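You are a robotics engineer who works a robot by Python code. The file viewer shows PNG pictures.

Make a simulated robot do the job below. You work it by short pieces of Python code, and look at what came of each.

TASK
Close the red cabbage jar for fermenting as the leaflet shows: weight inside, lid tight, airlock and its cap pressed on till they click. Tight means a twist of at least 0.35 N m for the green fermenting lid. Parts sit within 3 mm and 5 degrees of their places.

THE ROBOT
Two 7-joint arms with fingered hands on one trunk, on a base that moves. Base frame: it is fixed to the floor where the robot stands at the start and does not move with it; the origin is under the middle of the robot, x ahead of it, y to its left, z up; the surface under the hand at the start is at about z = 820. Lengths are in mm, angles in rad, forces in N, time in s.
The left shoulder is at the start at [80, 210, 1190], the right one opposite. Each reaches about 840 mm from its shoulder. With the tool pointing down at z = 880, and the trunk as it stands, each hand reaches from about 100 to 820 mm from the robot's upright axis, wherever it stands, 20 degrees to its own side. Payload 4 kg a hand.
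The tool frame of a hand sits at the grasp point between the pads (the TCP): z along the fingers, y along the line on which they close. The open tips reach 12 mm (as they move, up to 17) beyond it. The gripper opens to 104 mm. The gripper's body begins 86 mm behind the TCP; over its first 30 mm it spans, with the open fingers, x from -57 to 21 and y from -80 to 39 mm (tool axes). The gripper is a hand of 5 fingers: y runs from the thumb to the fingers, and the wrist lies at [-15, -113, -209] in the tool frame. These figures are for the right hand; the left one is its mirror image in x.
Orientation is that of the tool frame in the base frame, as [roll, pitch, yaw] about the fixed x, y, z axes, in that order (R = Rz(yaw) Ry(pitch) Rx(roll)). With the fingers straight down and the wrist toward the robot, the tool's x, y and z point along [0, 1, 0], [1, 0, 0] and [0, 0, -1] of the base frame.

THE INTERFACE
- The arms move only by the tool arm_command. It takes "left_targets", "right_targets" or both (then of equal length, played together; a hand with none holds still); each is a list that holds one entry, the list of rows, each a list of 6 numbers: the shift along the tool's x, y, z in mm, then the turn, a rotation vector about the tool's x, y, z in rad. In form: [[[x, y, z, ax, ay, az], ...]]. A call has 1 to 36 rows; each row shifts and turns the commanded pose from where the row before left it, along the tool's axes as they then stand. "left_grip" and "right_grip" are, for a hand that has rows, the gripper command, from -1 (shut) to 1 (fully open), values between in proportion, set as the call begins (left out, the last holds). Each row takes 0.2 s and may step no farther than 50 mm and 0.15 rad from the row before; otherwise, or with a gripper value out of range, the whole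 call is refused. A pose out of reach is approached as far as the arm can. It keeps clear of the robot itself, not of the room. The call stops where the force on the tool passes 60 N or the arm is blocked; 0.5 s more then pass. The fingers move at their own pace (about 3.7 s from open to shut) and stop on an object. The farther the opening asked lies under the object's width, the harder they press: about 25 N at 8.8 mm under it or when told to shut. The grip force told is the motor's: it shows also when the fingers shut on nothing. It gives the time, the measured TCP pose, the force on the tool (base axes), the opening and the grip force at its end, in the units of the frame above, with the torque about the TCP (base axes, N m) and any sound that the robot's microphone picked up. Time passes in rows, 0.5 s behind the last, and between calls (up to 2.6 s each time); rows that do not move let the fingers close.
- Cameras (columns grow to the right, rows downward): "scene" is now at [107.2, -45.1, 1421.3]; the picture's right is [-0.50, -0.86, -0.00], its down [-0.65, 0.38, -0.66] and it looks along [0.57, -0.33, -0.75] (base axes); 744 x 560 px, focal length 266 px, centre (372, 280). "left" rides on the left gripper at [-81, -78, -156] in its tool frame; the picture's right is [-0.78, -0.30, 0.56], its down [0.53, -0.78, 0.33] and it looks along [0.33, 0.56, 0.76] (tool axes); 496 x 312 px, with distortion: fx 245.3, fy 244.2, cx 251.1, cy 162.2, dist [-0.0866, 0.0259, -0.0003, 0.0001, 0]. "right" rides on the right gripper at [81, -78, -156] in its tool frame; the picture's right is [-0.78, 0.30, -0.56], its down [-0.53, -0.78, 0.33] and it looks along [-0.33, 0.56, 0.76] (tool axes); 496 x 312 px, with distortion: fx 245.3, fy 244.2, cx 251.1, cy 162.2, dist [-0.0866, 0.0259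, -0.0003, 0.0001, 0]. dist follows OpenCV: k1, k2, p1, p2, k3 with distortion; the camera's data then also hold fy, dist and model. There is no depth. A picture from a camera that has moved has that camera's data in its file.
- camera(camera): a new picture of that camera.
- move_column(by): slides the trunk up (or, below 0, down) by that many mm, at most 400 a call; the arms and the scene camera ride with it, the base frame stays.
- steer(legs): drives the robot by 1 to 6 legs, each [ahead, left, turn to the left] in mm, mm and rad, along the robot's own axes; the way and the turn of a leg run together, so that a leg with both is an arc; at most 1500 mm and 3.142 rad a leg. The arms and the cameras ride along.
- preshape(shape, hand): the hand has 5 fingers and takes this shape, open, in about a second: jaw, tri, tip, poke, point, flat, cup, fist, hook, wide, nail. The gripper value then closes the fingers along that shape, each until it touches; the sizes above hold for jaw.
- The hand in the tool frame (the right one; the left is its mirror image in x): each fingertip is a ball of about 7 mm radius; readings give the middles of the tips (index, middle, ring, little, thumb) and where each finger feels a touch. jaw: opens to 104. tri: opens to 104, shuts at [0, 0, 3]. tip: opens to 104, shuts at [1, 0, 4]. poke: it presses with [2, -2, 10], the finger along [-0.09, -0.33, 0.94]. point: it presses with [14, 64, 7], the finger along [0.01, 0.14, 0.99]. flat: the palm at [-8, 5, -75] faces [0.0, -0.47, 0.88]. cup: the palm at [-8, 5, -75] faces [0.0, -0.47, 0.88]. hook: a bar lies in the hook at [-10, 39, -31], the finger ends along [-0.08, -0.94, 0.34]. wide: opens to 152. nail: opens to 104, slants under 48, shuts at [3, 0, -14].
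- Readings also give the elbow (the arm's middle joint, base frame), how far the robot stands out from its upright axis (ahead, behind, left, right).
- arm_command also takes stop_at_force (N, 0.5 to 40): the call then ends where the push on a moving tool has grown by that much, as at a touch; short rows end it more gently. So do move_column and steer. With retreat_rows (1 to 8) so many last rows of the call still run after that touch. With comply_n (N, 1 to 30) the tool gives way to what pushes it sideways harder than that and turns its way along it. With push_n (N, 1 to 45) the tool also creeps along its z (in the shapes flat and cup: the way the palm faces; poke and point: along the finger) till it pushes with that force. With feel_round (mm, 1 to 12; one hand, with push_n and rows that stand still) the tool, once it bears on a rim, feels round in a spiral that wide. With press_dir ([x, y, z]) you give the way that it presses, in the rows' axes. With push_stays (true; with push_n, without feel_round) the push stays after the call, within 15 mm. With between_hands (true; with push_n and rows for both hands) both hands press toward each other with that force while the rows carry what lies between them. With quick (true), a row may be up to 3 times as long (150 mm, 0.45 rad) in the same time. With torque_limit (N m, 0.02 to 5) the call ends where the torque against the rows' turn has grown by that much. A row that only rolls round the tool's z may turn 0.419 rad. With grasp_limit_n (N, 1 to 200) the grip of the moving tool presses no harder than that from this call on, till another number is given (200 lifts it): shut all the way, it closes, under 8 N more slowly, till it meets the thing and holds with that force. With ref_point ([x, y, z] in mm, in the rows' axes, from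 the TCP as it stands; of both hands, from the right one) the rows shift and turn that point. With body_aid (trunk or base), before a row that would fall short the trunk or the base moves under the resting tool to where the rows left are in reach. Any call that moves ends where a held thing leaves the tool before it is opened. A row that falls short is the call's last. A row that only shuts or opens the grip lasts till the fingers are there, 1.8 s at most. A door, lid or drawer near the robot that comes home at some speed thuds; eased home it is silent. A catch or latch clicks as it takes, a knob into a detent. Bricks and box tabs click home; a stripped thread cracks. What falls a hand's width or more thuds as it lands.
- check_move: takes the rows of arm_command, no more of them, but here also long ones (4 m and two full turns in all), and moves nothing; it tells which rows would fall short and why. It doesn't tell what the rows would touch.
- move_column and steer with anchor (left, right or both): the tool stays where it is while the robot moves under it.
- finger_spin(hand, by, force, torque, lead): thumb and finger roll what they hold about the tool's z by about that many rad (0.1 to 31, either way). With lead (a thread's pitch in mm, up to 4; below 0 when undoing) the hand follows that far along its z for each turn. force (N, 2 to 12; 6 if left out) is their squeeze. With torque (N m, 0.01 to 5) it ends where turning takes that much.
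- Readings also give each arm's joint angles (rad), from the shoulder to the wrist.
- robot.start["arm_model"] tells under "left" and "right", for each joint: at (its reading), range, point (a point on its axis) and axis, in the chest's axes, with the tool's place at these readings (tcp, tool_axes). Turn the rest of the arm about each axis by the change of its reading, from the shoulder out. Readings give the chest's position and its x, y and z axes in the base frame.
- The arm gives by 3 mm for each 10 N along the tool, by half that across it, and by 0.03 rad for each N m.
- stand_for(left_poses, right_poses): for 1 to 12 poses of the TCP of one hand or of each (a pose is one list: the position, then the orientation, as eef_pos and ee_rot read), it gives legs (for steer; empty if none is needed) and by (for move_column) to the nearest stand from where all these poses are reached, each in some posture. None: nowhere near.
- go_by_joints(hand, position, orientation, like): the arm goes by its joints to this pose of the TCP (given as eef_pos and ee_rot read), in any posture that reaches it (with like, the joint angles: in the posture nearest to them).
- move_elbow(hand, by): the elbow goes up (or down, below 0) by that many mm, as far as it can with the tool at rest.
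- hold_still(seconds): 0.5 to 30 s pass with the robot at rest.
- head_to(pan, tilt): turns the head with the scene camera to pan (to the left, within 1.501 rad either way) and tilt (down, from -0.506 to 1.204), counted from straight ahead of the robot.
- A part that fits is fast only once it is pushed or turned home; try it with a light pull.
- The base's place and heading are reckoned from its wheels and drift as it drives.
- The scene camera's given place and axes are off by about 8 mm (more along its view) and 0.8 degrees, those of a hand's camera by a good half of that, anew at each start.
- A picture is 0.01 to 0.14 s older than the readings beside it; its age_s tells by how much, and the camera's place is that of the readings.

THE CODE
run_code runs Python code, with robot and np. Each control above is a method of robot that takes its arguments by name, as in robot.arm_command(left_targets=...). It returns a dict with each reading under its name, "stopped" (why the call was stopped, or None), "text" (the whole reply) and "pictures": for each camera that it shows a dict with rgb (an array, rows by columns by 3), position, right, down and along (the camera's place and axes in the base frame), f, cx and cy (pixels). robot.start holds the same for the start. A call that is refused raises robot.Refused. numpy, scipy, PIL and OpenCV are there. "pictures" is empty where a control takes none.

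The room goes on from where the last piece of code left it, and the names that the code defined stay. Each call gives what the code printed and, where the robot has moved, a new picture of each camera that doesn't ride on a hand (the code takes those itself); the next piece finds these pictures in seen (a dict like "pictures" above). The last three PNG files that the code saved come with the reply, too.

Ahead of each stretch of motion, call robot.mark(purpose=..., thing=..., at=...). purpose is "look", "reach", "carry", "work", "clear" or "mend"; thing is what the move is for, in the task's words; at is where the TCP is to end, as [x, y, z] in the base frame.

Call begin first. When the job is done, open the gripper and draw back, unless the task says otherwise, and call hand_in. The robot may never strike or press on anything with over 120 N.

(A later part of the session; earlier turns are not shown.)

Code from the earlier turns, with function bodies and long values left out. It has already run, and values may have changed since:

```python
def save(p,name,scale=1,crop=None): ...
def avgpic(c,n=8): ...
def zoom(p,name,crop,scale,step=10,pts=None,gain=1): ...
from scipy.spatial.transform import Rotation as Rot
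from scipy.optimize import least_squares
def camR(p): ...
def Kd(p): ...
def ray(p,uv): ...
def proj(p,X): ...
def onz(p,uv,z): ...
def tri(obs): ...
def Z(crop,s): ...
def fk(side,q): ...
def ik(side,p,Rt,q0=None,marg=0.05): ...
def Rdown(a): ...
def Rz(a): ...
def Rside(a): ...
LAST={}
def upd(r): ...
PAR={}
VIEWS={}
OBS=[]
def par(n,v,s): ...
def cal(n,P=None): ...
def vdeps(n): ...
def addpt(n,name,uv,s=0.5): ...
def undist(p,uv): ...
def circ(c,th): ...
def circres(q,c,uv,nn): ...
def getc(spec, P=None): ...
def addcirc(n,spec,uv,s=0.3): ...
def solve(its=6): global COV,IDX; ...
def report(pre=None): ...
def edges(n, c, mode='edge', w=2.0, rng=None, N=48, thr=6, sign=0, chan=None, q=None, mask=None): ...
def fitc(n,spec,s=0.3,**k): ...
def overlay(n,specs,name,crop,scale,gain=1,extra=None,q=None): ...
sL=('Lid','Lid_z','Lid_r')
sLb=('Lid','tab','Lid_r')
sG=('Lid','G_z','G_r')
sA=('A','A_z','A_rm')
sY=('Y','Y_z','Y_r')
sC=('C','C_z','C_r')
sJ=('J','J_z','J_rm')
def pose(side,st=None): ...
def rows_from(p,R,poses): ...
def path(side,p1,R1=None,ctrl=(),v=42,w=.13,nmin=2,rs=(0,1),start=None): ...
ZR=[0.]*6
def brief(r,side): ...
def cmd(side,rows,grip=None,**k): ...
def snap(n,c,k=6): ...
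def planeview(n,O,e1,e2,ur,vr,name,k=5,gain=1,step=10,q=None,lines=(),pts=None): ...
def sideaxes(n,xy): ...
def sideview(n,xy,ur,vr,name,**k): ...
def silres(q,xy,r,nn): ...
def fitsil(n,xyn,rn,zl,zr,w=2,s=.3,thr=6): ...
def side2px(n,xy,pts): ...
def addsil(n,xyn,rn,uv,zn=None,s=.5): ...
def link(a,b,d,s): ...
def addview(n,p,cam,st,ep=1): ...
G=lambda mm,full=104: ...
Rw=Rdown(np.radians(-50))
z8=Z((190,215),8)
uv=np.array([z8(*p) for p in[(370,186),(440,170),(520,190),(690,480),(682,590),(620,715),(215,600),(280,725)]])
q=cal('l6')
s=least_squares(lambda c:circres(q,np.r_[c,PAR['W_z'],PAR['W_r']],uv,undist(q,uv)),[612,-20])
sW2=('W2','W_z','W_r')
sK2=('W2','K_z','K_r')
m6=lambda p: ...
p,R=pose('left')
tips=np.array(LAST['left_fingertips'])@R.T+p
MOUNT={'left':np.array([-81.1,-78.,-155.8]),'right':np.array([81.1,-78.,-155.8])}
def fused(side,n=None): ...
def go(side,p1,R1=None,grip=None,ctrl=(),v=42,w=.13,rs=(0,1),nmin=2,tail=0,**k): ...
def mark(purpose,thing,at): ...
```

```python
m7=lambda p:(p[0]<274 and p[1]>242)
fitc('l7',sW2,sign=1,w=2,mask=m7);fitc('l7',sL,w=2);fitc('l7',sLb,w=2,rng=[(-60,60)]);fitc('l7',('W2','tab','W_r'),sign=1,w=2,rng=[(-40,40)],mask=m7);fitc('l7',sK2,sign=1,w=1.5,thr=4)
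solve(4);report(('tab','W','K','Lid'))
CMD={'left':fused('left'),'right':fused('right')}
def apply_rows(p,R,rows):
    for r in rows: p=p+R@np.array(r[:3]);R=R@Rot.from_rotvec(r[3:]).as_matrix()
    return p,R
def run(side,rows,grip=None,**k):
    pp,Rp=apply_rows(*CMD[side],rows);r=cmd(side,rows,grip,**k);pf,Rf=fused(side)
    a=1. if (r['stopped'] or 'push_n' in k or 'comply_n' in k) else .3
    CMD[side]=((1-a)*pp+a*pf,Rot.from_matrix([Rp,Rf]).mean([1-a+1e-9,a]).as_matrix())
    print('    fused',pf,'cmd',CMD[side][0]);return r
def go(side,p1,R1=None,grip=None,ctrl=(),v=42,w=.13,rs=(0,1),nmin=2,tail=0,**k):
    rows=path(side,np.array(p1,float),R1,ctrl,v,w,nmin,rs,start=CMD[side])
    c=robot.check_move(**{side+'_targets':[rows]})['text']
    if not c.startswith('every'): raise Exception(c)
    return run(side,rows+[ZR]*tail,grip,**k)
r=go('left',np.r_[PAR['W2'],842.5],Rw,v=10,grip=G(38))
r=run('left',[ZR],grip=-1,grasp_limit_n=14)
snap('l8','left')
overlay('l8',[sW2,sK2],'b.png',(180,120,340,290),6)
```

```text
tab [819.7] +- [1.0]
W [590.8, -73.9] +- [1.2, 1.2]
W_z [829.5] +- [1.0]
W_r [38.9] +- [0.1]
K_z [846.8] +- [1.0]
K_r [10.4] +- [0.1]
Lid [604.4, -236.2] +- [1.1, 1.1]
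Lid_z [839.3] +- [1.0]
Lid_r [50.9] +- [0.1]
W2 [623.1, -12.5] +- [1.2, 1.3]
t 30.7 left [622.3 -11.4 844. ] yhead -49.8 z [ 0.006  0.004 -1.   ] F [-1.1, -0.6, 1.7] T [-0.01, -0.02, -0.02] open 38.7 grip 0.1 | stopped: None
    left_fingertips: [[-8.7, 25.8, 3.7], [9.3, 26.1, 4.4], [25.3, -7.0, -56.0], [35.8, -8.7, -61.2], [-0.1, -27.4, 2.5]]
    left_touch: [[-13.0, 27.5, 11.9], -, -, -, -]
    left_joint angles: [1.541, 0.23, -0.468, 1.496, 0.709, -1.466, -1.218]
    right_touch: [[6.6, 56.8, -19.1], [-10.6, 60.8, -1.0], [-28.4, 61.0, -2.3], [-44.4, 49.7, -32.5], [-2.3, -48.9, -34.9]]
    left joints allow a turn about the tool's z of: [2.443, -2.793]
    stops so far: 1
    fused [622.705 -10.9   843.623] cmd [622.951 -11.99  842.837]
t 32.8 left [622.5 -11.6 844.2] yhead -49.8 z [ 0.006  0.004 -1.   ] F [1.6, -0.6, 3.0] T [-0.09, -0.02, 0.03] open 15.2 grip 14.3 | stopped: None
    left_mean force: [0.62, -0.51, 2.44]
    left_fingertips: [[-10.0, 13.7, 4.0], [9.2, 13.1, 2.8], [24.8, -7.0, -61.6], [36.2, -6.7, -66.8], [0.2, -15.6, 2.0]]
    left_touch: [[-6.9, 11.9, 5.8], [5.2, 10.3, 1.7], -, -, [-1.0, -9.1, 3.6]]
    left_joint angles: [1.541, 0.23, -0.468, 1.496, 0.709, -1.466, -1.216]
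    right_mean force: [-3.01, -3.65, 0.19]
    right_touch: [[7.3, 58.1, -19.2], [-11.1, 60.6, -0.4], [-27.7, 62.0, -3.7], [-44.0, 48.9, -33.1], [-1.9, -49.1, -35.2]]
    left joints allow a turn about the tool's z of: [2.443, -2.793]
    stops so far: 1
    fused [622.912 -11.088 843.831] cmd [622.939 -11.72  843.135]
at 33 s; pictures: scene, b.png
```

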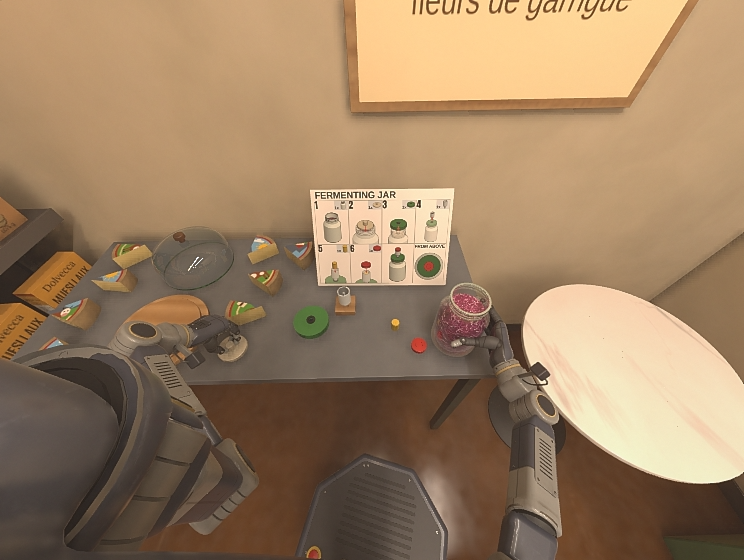

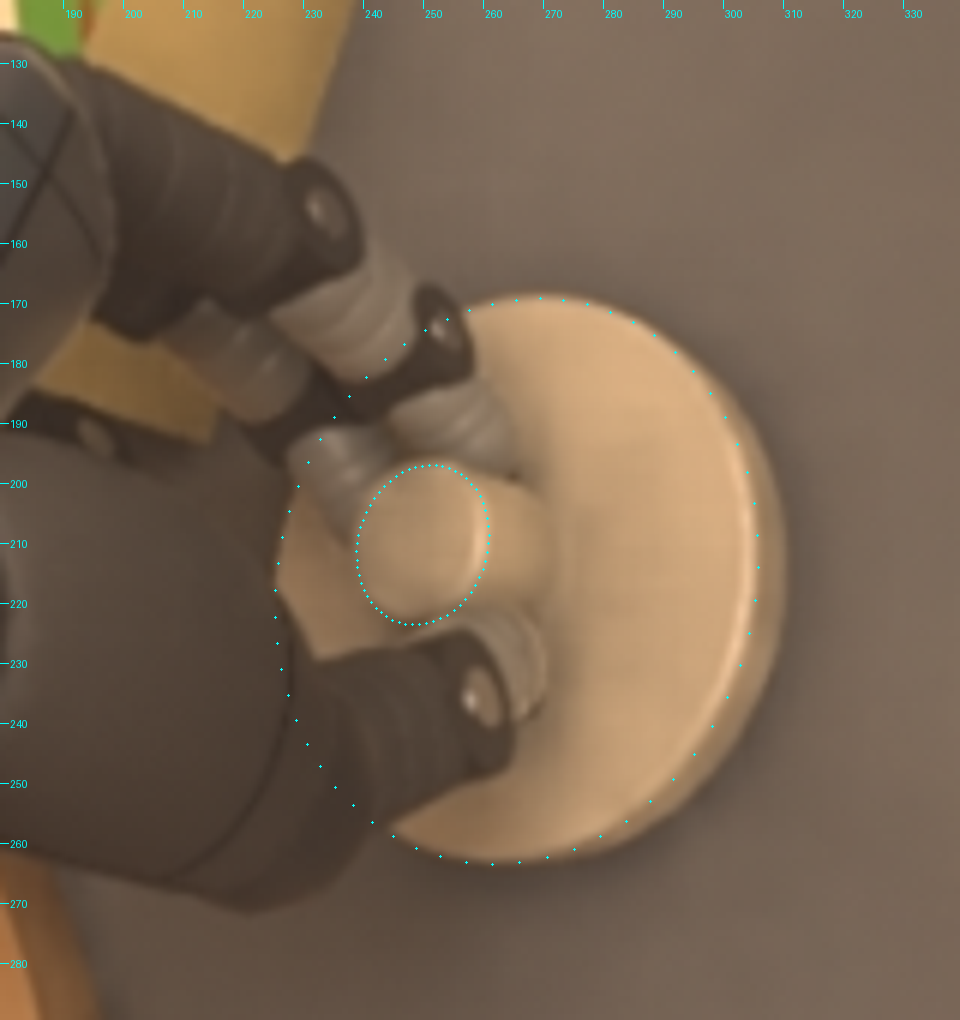

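```python
Rj=Rdown(np.radians(-72));J=PAR['J'].copy();p0=CMD['left'][0]
mark('carry','weight',np.r_[J,994])
r=go('left',np.r_[J,1046],Rj,ctrl=[p0+[0,0,230],np.r_[J,1140]+[10,25,0]],v=45)
snap('l9','left');snap('r9','right');snap('s9','scene')
p,R=fused('left');cw=np.r_[p[:2],p[2]-14,38.9]
overlay('l9',[cw,sJ],'b.png',(190,130,370,300),6)
sideview('r9',J,(-80,80),(940,1080),'a.png',k=6)
```

```text
t 37.8 left [ 386.5 -586.4 1045.7] yhead -72.1 z [-0.002  0.007 -1.   ] F [-0.3, -0.2, -1.8] T [0.0, 0.0, 0.01] open 13.9 grip 14.3 | stopped: None
    left_fingertips: [[-10.0, 13.7, 4.0], [9.2, 13.1, 2.8], [24.7, -3.7, -64.7], [37.8, -5.1, -69.7], [-0.3, -14.6, 3.3]]
    left_touch: [[-5.9, 10.2, 5.2], [5.7, 9.4, 4.2], -, -, [-0.7, -10.2, 3.5]]
    left_joint angles: [-0.07, 0.974, -0.866, 1.422, 0.473, -1.464, 0.469]
    right_touch: [[6.0, 57.0, -18.8], [-12.0, 61.1, -1.5], [-27.2, 61.1, -3.5], [-44.0, 49.7, -33.5], [-1.9, -49.2, -35.3]]
    left joints allow a turn about the tool's z of: [1.92, -1.92]
    stops so far: 1
    fused [ 386.732 -585.899 1046.194] cmd [ 385.337 -585.032 1046.058]
r9 right [-0.004 -1.     0.   ] fwd [ 1.    -0.004  0.   ] D 184.3 cam [ 200.474 -583.932 1011.514]
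at 38 s; pictures: scene, b.png, a.png
```

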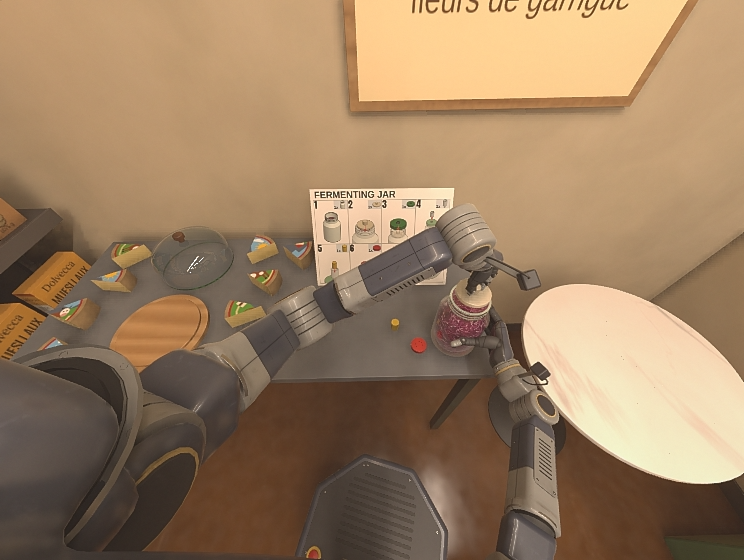

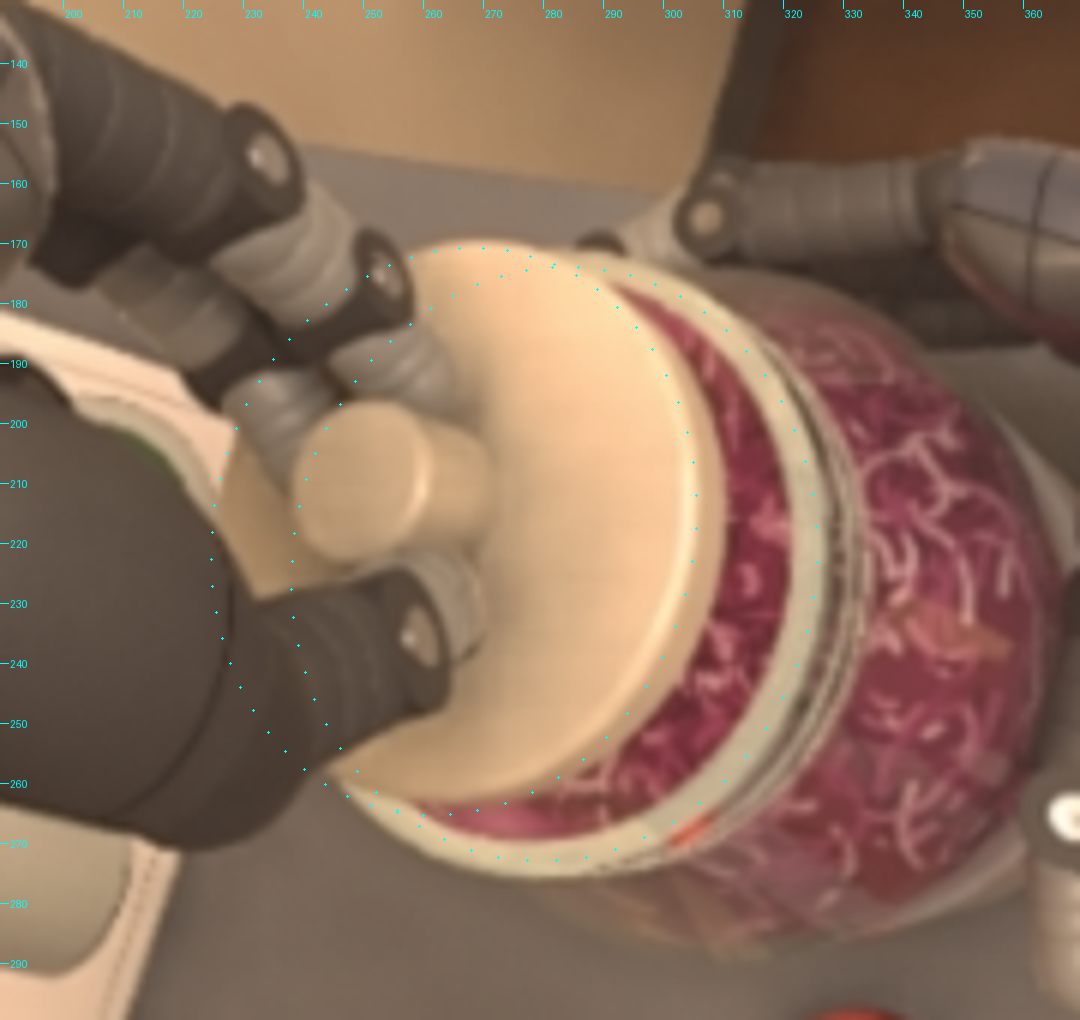

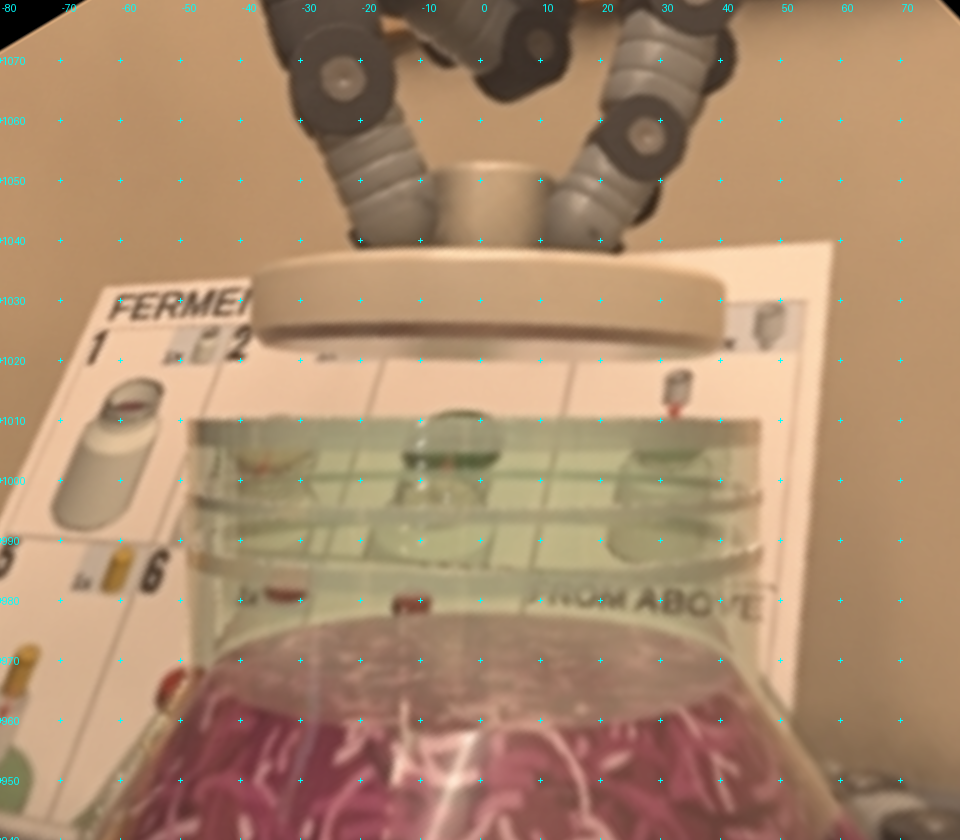

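```python
p,R=fused('left','l9')
par('W3',p[:2],10);par('W3_z',[p[2]-13],5);par('W3_b',[p[2]-23],5);par('K3_z',[p[2]+3.5],5);par('J2',J,3);par('J_ri',[41.7],2)
addsil('r9','J2','J_ro',side2px('r9',J,[(-48.6,1010.2),(46.8,1010.2)]),'J_zt')
addsil('r9','W3','W_r',side2px('r9',J,[(-38.3,1024.3),(40.8,1023.2)]),'W3_b')
for it in range(2):
    fitc('l9',('W3','W3_b','W_r'),sign=1,w=2.5,rng=[(-60,60)]);fitc('l9',('W3','W3_z','W_r'),sign=1,w=2.5,rng=[(85,112)])
    fitc('l9',('W3','K3_z','K_r'),sign=1,w=2,thr=4)
    fitc('l9',('J2','J_zt','J_ri'),sign=-1,w=2,rng=[(-100,70)],thr=15);fitc('l9',('J2','J_zt','J_ro'),sign=1,w=2,rng=[(-130,85)],thr=10)
    link('W3_z','W3_b',10.2,.7);link('K3_z','W3_z',17,1)
    solve(4)
report(('cam','tab','W3','W_r','K','J'));print([(o['tag'],round(o['rms'],2)) for o in OBS if o['rms']>.4]);print(p)
overlay('l9',[('W3','W3_b','W_r'),('W3','K3_z','K_r'),('J2','J_zt','J_ri'),('J2','J_zt','J_ro')],'b.png',(190,130,370,300),6)
save(VIEWS['r9']['p'],'a.png',2.4)
```

```text
cam_scene [-0.2604, 0.5366, 6.8674, -0.0004, -0.0125, -0.004] +- [1.839, 1.658, 1.238, 0.002, 0.002, 0.001]
cam_left [1.026, -4.1516, -2.2546, 0.0031, -0.0023, 0.0044] +- [0.9, 0.996, 1.075, 0.001, 0.002, 0.001]
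cam_right [3.3017, 3.9484, -7.1696, 0.0002, -0.003, -0.0027] +- [0.894, 0.892, 1.046, 0.001, 0.002, 0.001]
tab [819.5] +- [0.9]
W_r [38.9] +- [0.1]
K_z [846.6] +- [0.9]
K_r [10.5] +- [0.1]
J [384.5, -584.7] +- [1.0, 0.9]
J_z [1008.0] +- [0.8]
J_rm [44.0] +- [0.1]
J_rb [61.3] +- [0.4]
J_ro [46.4] +- [0.2]
J_zt [1009.2] +- [0.8]
W3 [386.0, -586.6] +- [0.9, 1.1]
W3_z [1032.9] +- [1.0]
W3_b [1022.7] +- [0.8]
K3_z [1050.0] +- [0.8]
J2 [385.1, -584.1] +- [1.0, 1.1]
J_ri [41.7] +- [0.2]
[(('r0', 'p_blockFL'), 0.4), (('s1', 'p_blockFR'), 0.4), (('r1', 'p_leafBR'), 0.44), (('s0', ('A', 'A_z', 'A_rm')), 0.42), (('s0', ('J', 'J_z', 'J_rm')), 0.54), (('r2', 'msil', 'J', 'J_ro', 'J_zt'), 0.71), (('r2', 'p_leafBL'), 0.73), (('l6', 'p_leafBL'), 0.46), (('r9', 'msil', 'W3', 'W_r', 'W3_b'), 0.63), (('l9', ('W3', 'W3_b', 'W_r')), 0.53), (('l9', ('W3', 'K3_z', 'K_r')), 0.68), (('l9', ('J2', 'J_zt', 'J_ro')), 0.58)]
[ 386.722 -585.867 1046.177]
at 38 s; pictures: b.png, a.png
```

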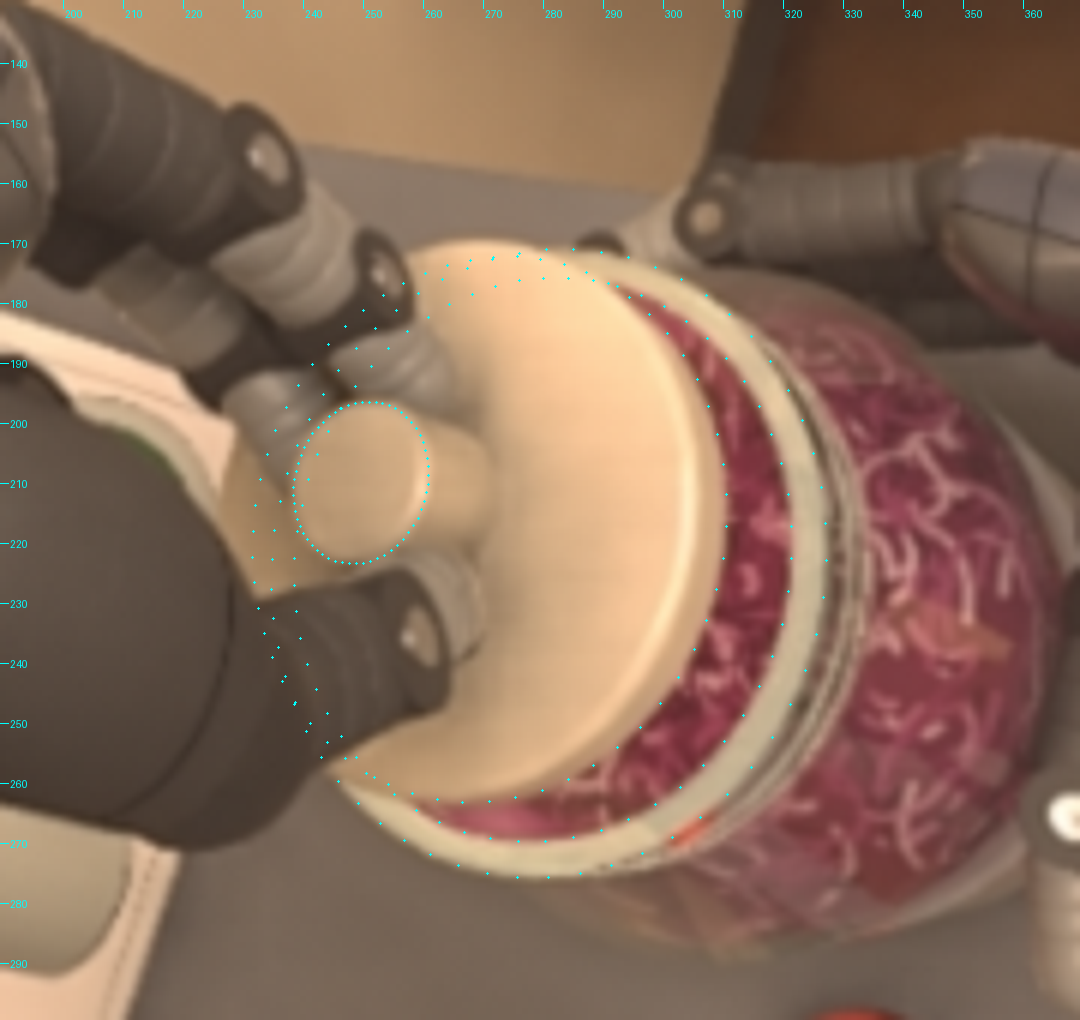

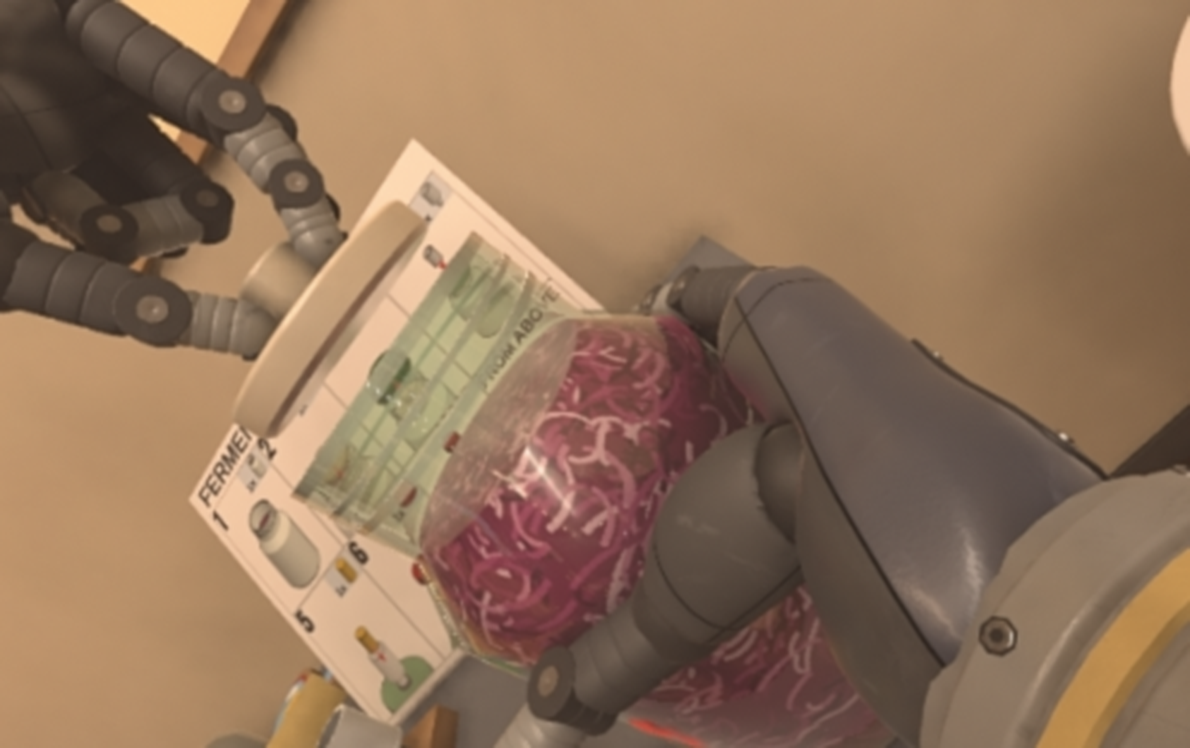

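```python
def via(side,pts,R=None,**k):
    R=CMD[side][1] if R is None else R
    return run(side,rows_from(*CMD[side],[(np.array(p,float),R) for p in pts]),**k)
xy=[385.2,-582.8]
r=via('left',[[*xy,z] for z in(1038,1025,1012,1002,998,996,994,992,990,988)],Rj,stop_at_force=3.5)
snap('l10','left');snap('r10','right')
overlay('l10',[('J2','J_zt','J_ri')],'b.png',(170,120,350,290),6)
sideview('r10',PAR['J2'],(-80,80),(930,1070),'a.png',k=6)
```

```text
t 41.1 left [ 385.1 -582.   994.1] yhead -72.2 z [-0.001 -0.001 -1.   ] F [-0.5, 0.8, -0.1] T [-0.07, -0.02, -0.04] open 13.4 grip 14.0 | stopped: stopped in row 9 (left hand): the force on the tool changed by as much as was asked; the commanded pose now lies on the row's line, as far along as the tool got
    left_fingertips: [[-10.0, 13.7, 4.0], [9.3, 12.4, 4.3], [24.7, -3.7, -64.7], [37.8, -5.1, -69.7], [-0.3, -14.6, 3.3]]
    left_touch: [[-7.3, 9.7, 4.8], [6.5, 8.2, 4.1], -, -, [-1.5, -9.5, 3.0]]
    left_joint angles: [-0.049, 0.859, -0.906, 1.407, 0.4, -1.353, 0.463]
    right_touch: [[6.5, 58.4, -19.3], [-11.8, 60.4, -1.1], [-26.7, 61.1, -3.1], [-43.7, 49.3, -33.1], [-1.7, -48.7, -32.9]]
    left joints allow a turn about the tool's z of: [1.92, -1.92]
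    stops so far: 1
    stopped in row 9 (left hand): the force on the tool changed by as much as was asked; the commanded pose now lies on the row's line, as far along as the tool got
    fused [ 385.033 -582.774  994.152] cmd [ 385.033 -582.774  994.152]
r10 right [-0.003 -1.     0.   ] fwd [ 1.    -0.003  0.   ] D 186.1 cam [ 199.026 -583.616 1009.255]
at 41 s; pictures: scene, b.png, a.png
```

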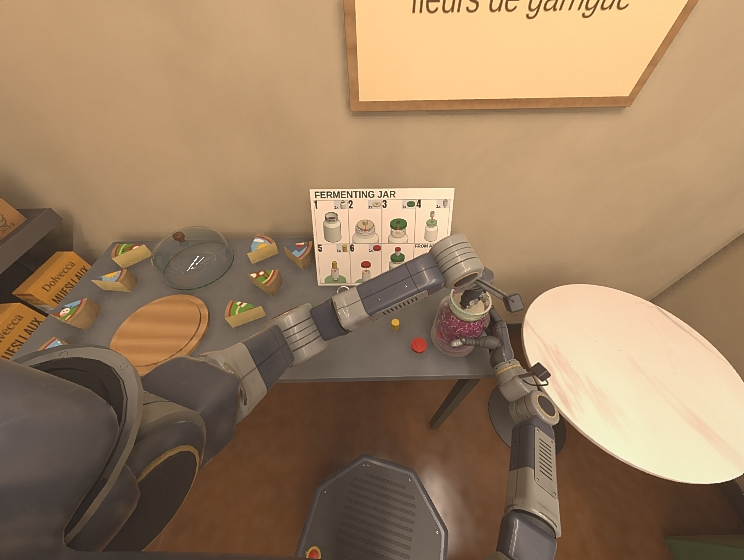

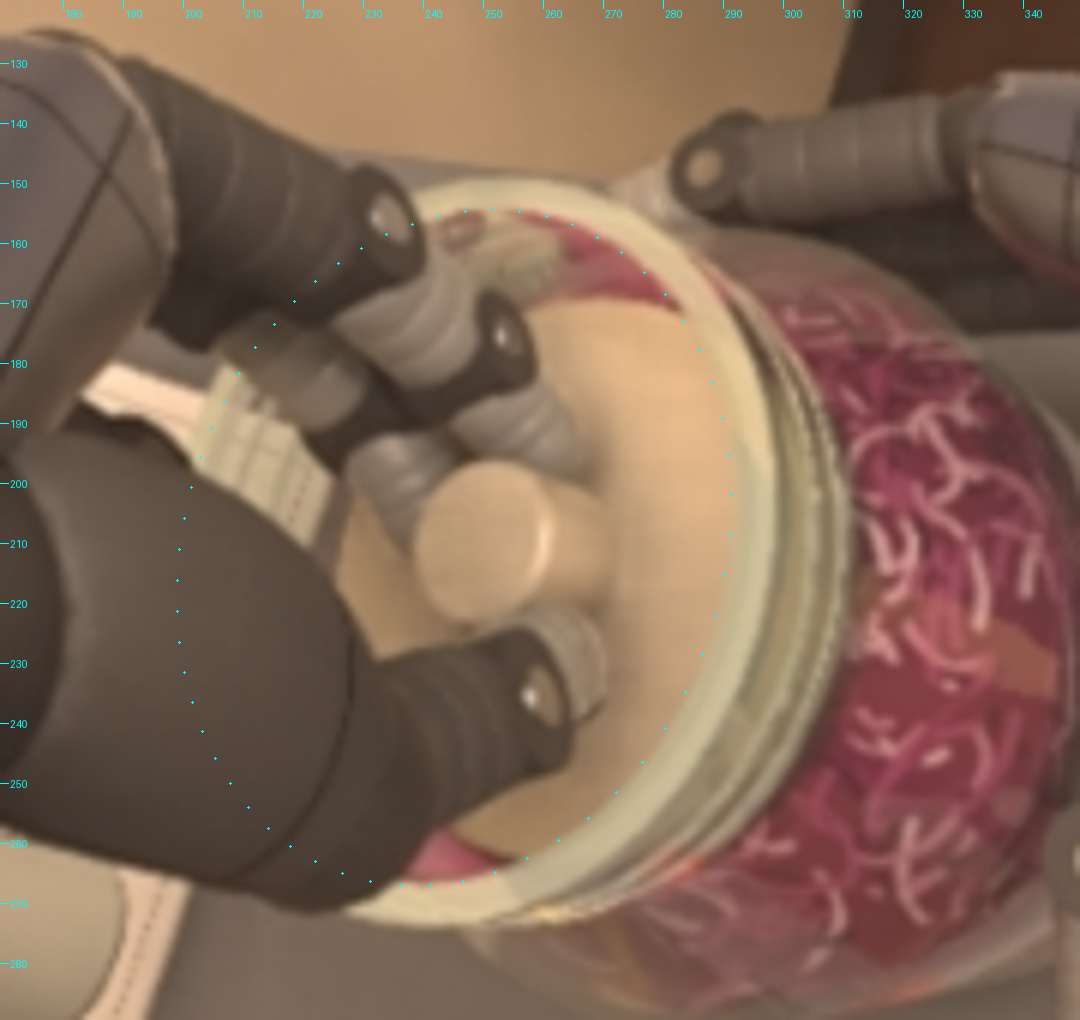

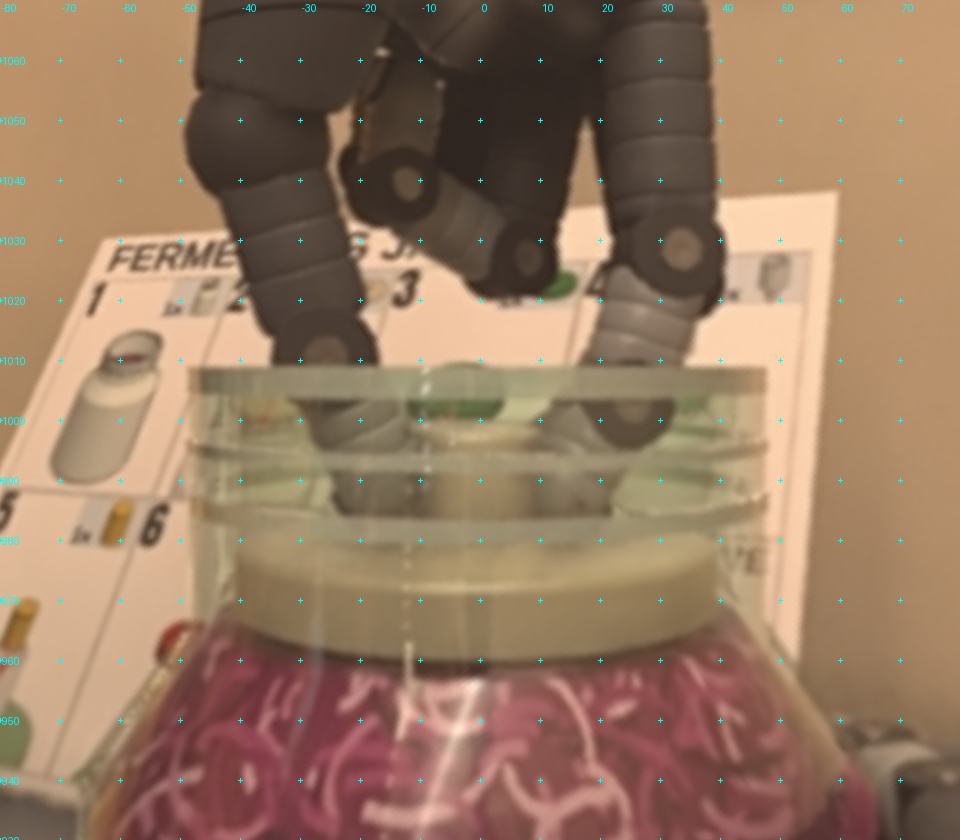

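```python
p0=CMD['left'][0]
mark('clear','weight',p0+[0,0,56])
r=run('left',[ZR],grip=G(24.5))
print(r['right_ft_force'])
if r['left_opening']>20:
    r=go('left',p0+[0,0,56],v=20)
snap('l11','left');snap('r11','right');snap('s11','scene')
overlay('l11',[('J2','J_zt','J_ri'),np.r_[PAR['J2'],997.3,10.5],np.r_[PAR['J2'],980.3,38.9]],'b.png',(190,130,370,300),6)
sideview('r11',PAR['J2'],(-80,80),(930,1070),'a.png',k=6)
overlay('s11',[sL,sA,sY,sC],'c.png',(280,270,440,365),6)
```

```text
t 42.4 left [ 384.8 -582.1  995.2] yhead -72.2 z [-0.    -0.003 -1.   ] F [-2.3, 4.9, 1.9] T [-0.17, -0.1, 0.05] open 22.8 grip 0.0 | stopped: None
    left_mean force: [-1.31, 2.24, 0.44]
    left_fingertips: [[-9.0, 20.1, 4.4], [9.1, 16.2, 2.4], [24.7, -3.7, -64.7], [37.8, -5.1, -69.7], [0.4, -20.0, 2.8]]
    left_touch: [-, [11.7, 43.9, -15.0], -, -, -]
    left_joint angles: [-0.047, 0.857, -0.908, 1.412, 0.398, -1.354, 0.463]
    right_mean force: [-0.91, -1.71, -0.08]
    right_touch: [[7.5, 58.2, -18.1], [-10.9, 61.4, -1.1], [-28.1, 60.6, -3.0], [-44.1, 49.3, -32.3], [-2.3, -48.9, -33.1]]
    left joints allow a turn about the tool's z of: [1.92, -1.92]
    stops so far: 1
    fused [ 384.557 -581.603  995.287] cmd [ 384.89  -582.422  994.492]
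[-0.5, -2.7, -0.1]
t 43.7 left [ 386.3 -582.9 1052.2] yhead -72.2 z [-0.001  0.001 -1.   ] F [0.2, -0.3, 0.4] T [0.0, -0.02, 0.01] open 24.7 grip 0.0 | stopped: None
    left_fingertips: [[-8.0, 20.0, 4.0], [8.7, 20.0, 3.6], [25.3, -8.1, -56.8], [36.5, -6.7, -64.4], [0.4, -20.0, 2.8]]
    left_joint angles: [-0.079, 0.969, -0.841, 1.44, 0.463, -1.487, 0.461]
    right_touch: [[7.3, 57.6, -16.9], [-10.9, 61.0, -0.4], [-28.5, 61.5, -2.5], [-44.0, 49.0, -30.4], [-0.9, -50.4, -31.8]]
    left joints allow a turn about the tool's z of: [1.92, -1.222]
    stops so far: 1
    fused [ 386.462 -584.183 1051.362] cmd [ 385.462 -583.196 1050.515]
r11 right [-0.002 -1.     0.   ] fwd [ 1.    -0.002  0.   ] D 187.3 cam [ 197.822 -583.824 1010.86 ]
at 44 s; pictures: scene, b.png, a.png, c.png
```

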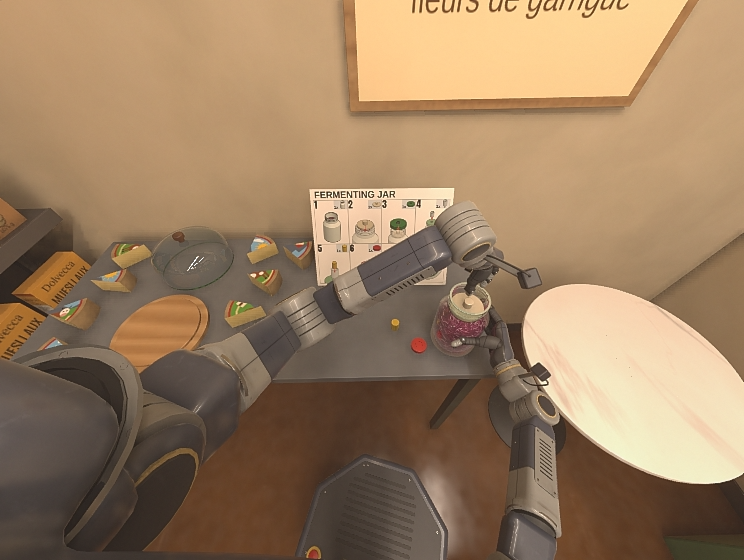

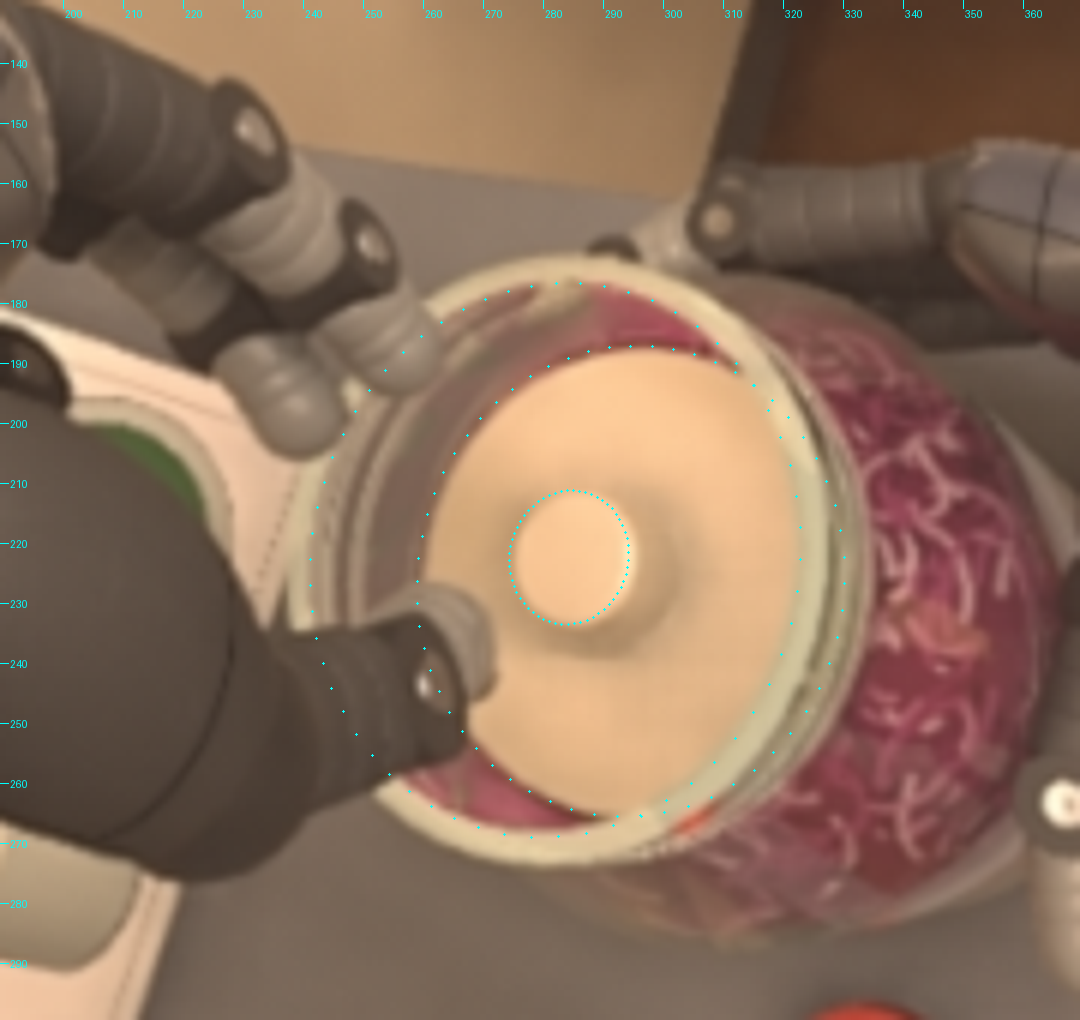

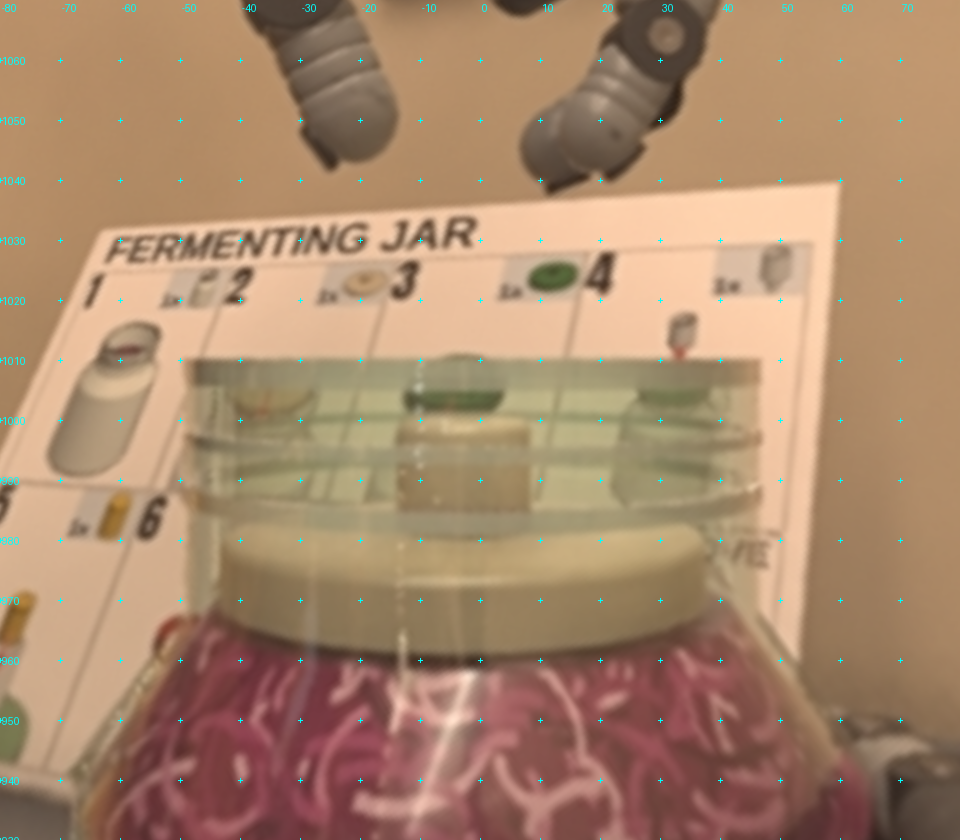

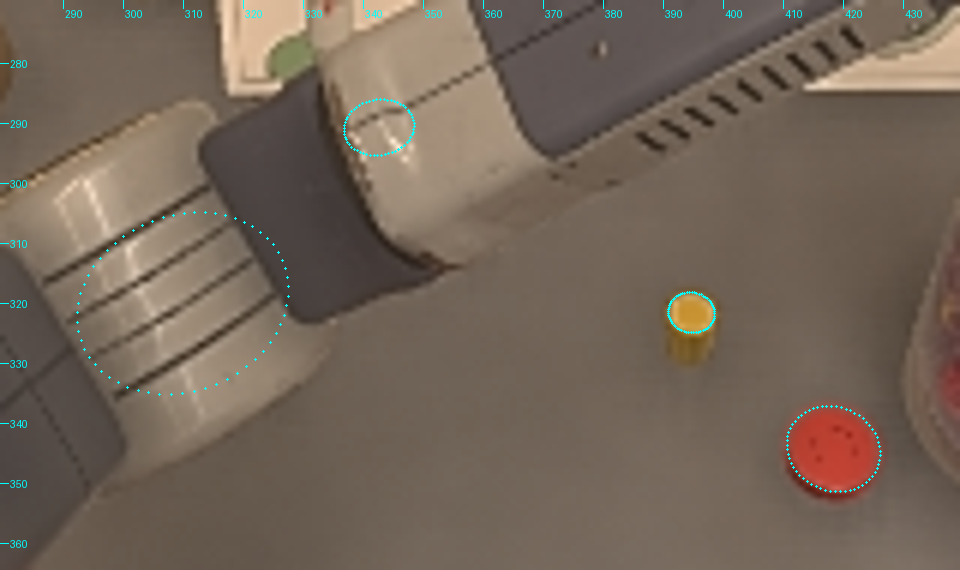

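```python
Rl=Rdown(np.radians(-12));Lp=PAR['Lid'].copy();p0=CMD['left'][0]
mark('reach','green fermenting lid',np.r_[Lp,835])
r=upd(robot.preshape(shape='wide',hand='left'))
r=go('left',np.r_[Lp,872],Rl,grip=G(126,152),ctrl=[p0+[60,100,25],np.r_[Lp,1080]],v=45,rs=(0,.9))
print(r['right_finger_force'],r['right_ft_force'],r['right_eef_pos'])
snap('l12','left');snap('s12','scene')
overlay('l12',[sL,sLb,sG,sA,sY,sC],'b.png',(0,0,496,312),2.4)
```

```text
t 48.1 left [ 602.9 -235.   871.3] yhead -11.8 z [-0.004  0.001 -1.   ] F [0.3, -1.0, -0.4] T [-0.01, 0.01, -0.03] open 125.7 grip 0.1 | stopped: None
    left_fingertips: [[-6.2, 70.5, -3.9], [10.6, 70.1, -1.1], [27.6, 71.9, -6.0], [43.5, 68.4, -26.6], [0.0, -69.8, -5.8]]
    left_joint angles: [0.97, 0.049, -0.799, 1.785, -0.182, -1.211, 0.361]
    right_touch: [[6.9, 58.0, -17.2], [-11.3, 61.1, -1.1], [-27.8, 61.0, -2.7], [-44.1, 49.6, -31.0], [-0.8, -50.5, -30.7]]
    left joints allow a turn about the tool's z of: [3.84, -1.396]
    stops so far: 1
    fused [ 602.914 -235.062  871.525] cmd [ 603.842 -235.78   871.857]
5.2 [-2.3, -3.6, -0.5] [380.3, -586.9, 931.8]
at 48 s; pictures: scene, b.png
```

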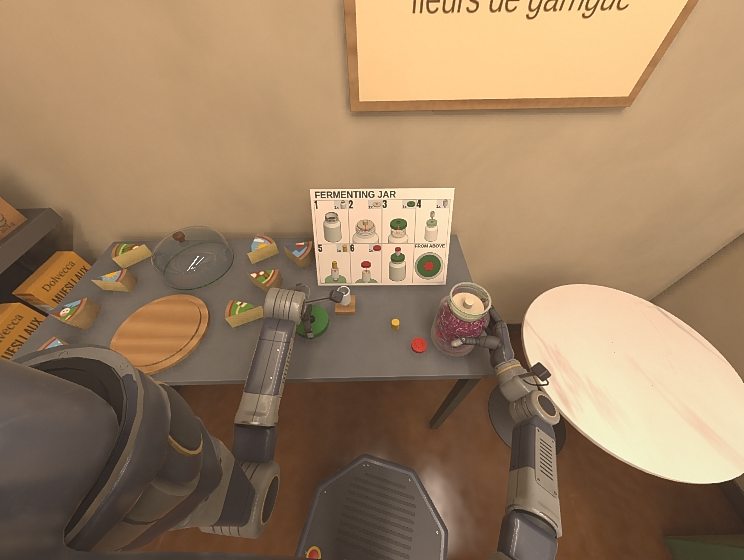

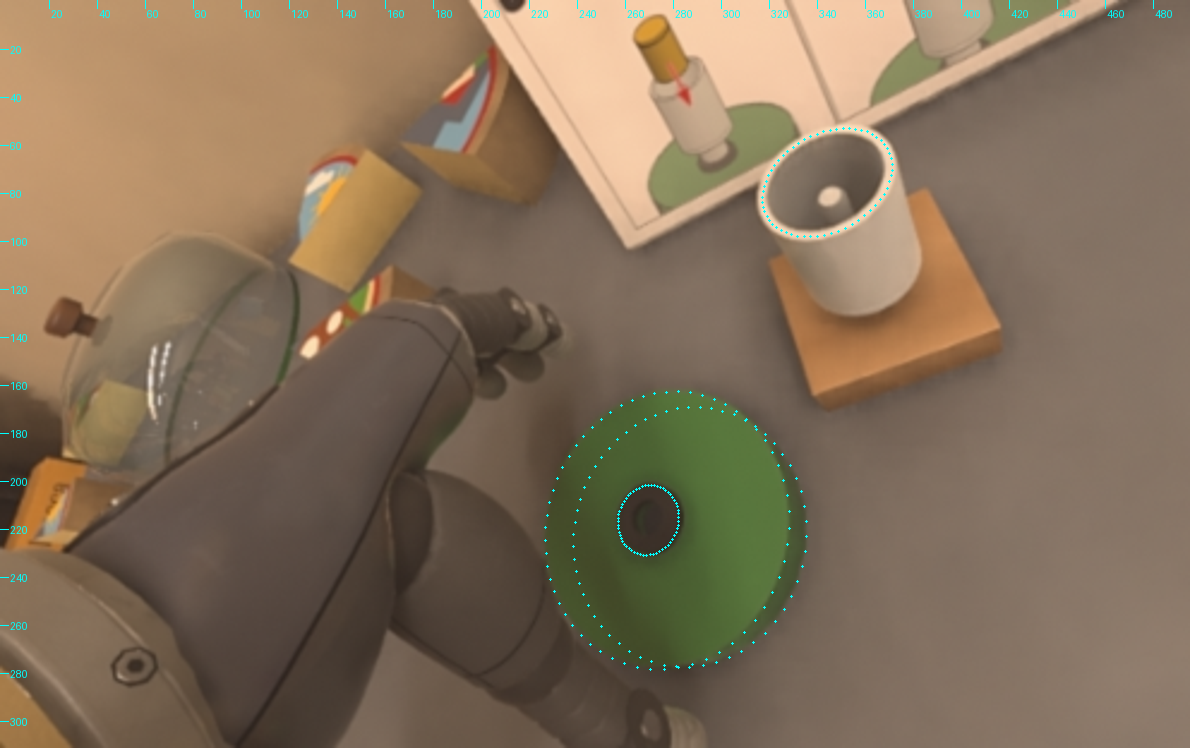

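```python
par('A_ri',[15.3],2);sAo=('A','A_z','A_ro');sAi=('A','A_z','A_ri')
fitc('l12',sL,w=1.5,chan=[-.5,1,-.5],sign=1,thr=3);fitc('l12',sLb,w=2,rng=[(-60,60)]);fitc('l12',sG,w=1.5,rng=[(90,270)],thr=3)
fitc('l12',sAo,w=2,sign=1);fitc('l12',sAi,w=2,sign=-1);print(fitsil('l12','A','A_ro',range(860,898,5),range(860,898,5)))
solve(4);report(('tab','Lid','A','G'))
Lp=PAR['Lid'].copy()
r=go('left',np.r_[Lp,836],Rl,v=14,grip=G(116,152))
r=run('left',[ZR],grip=G(78,152),grasp_limit_n=25)
snap('l13','left')
overlay('l13',[sL,sLb,sG],'b.png',(170,110,350,312),5,gain=1.5)
```

```text
[ 0.5  0.4  0.2  0.7  0.7  0.6 -1.4  0.3 -0.  -0.1 -0.2 -0.1 -0.2 -0.1 -0.1  0.1]
tab [819.5] +- [0.9]
Lid [604.4, -236.0] +- [0.8, 0.7]
Lid_z [839.1] +- [0.8]
Lid_r [51.0] +- [0.1]
G_z [843.2] +- [0.9]
G_r [12.8] +- [0.1]
A [613.5, -348.4] +- [0.9, 0.7]
A_z [901.2] +- [0.9]
A_rm [16.8] +- [0.1]
A_ro [18.0] +- [0.1]
A_ri [15.3] +- [0.1]
t 50.0 left [ 601.8 -234.1  835.7] yhead -11.8 z [-0.004  0.001 -1.   ] F [0.7, 0.1, -0.5] T [-0.03, -0.01, 0.0] open 117.4 grip 0.1 | stopped: None
    left_fingertips: [[-5.8, 64.5, 0.0], [10.9, 65.7, 1.8], [28.1, 65.7, -2.7], [44.8, 63.1, -23.1], [0.1, -65.6, -1.9]]
    left_joint angles: [0.977, 0.0, -0.777, 1.693, -0.206, -1.08, 0.351]
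    right_touch: [[6.3, 58.0, -16.4], [-10.6, 62.2, -0.2], [-27.4, 60.9, -1.9], [-44.3, 49.6, -31.9], [0.1, -49.7, -30.1]]
    left joints allow a turn about the tool's z of: [3.665, -2.967]
    stops so far: 1
    fused [ 601.198 -233.745  835.374] cmd [ 603.454 -235.328  835.812]
t 51.3 left [ 602.  -235.8  836.8] yhead -11.8 z [-0.006 -0.001 -1.   ] F [0.0, -0.3, 3.6] T [-0.04, 0.07, 0.04] open 97.4 grip 25.4 | stopped: None
    left_mean force: [0.11, -0.32, 0.89]
    left_fingertips: [[-5.5, 58.3, 3.0], [11.3, 56.3, 3.3], [28.0, 51.9, 0.0], [42.8, 47.4, -14.0], [0.2, -54.4, 2.7]]
    left_touch: [[-5.4, 52.6, -2.6], [9.8, 51.7, 3.7], [24.6, 45.9, 0.3], -, [0.4, -49.7, -2.5]]
    left_joint angles: [0.976, 0.003, -0.778, 1.695, -0.202, -1.086, 0.351]
    right_mean force: [-1.62, -2.14, 0.01]
    right_touch: [[7.3, 57.7, -17.0], [-11.0, 61.1, 0.2], [-26.7, 61.8, -2.0], [-44.3, 48.0, -31.3], [0.9, -50.5, -30.3]]
    left joints allow a turn about the tool's z of: [3.665, -2.967]
    stops so far: 1
    fused [ 601.68  -234.191  836.208] cmd [ 602.922 -234.987  835.931]
at 51 s; pictures: scene, b.png
```

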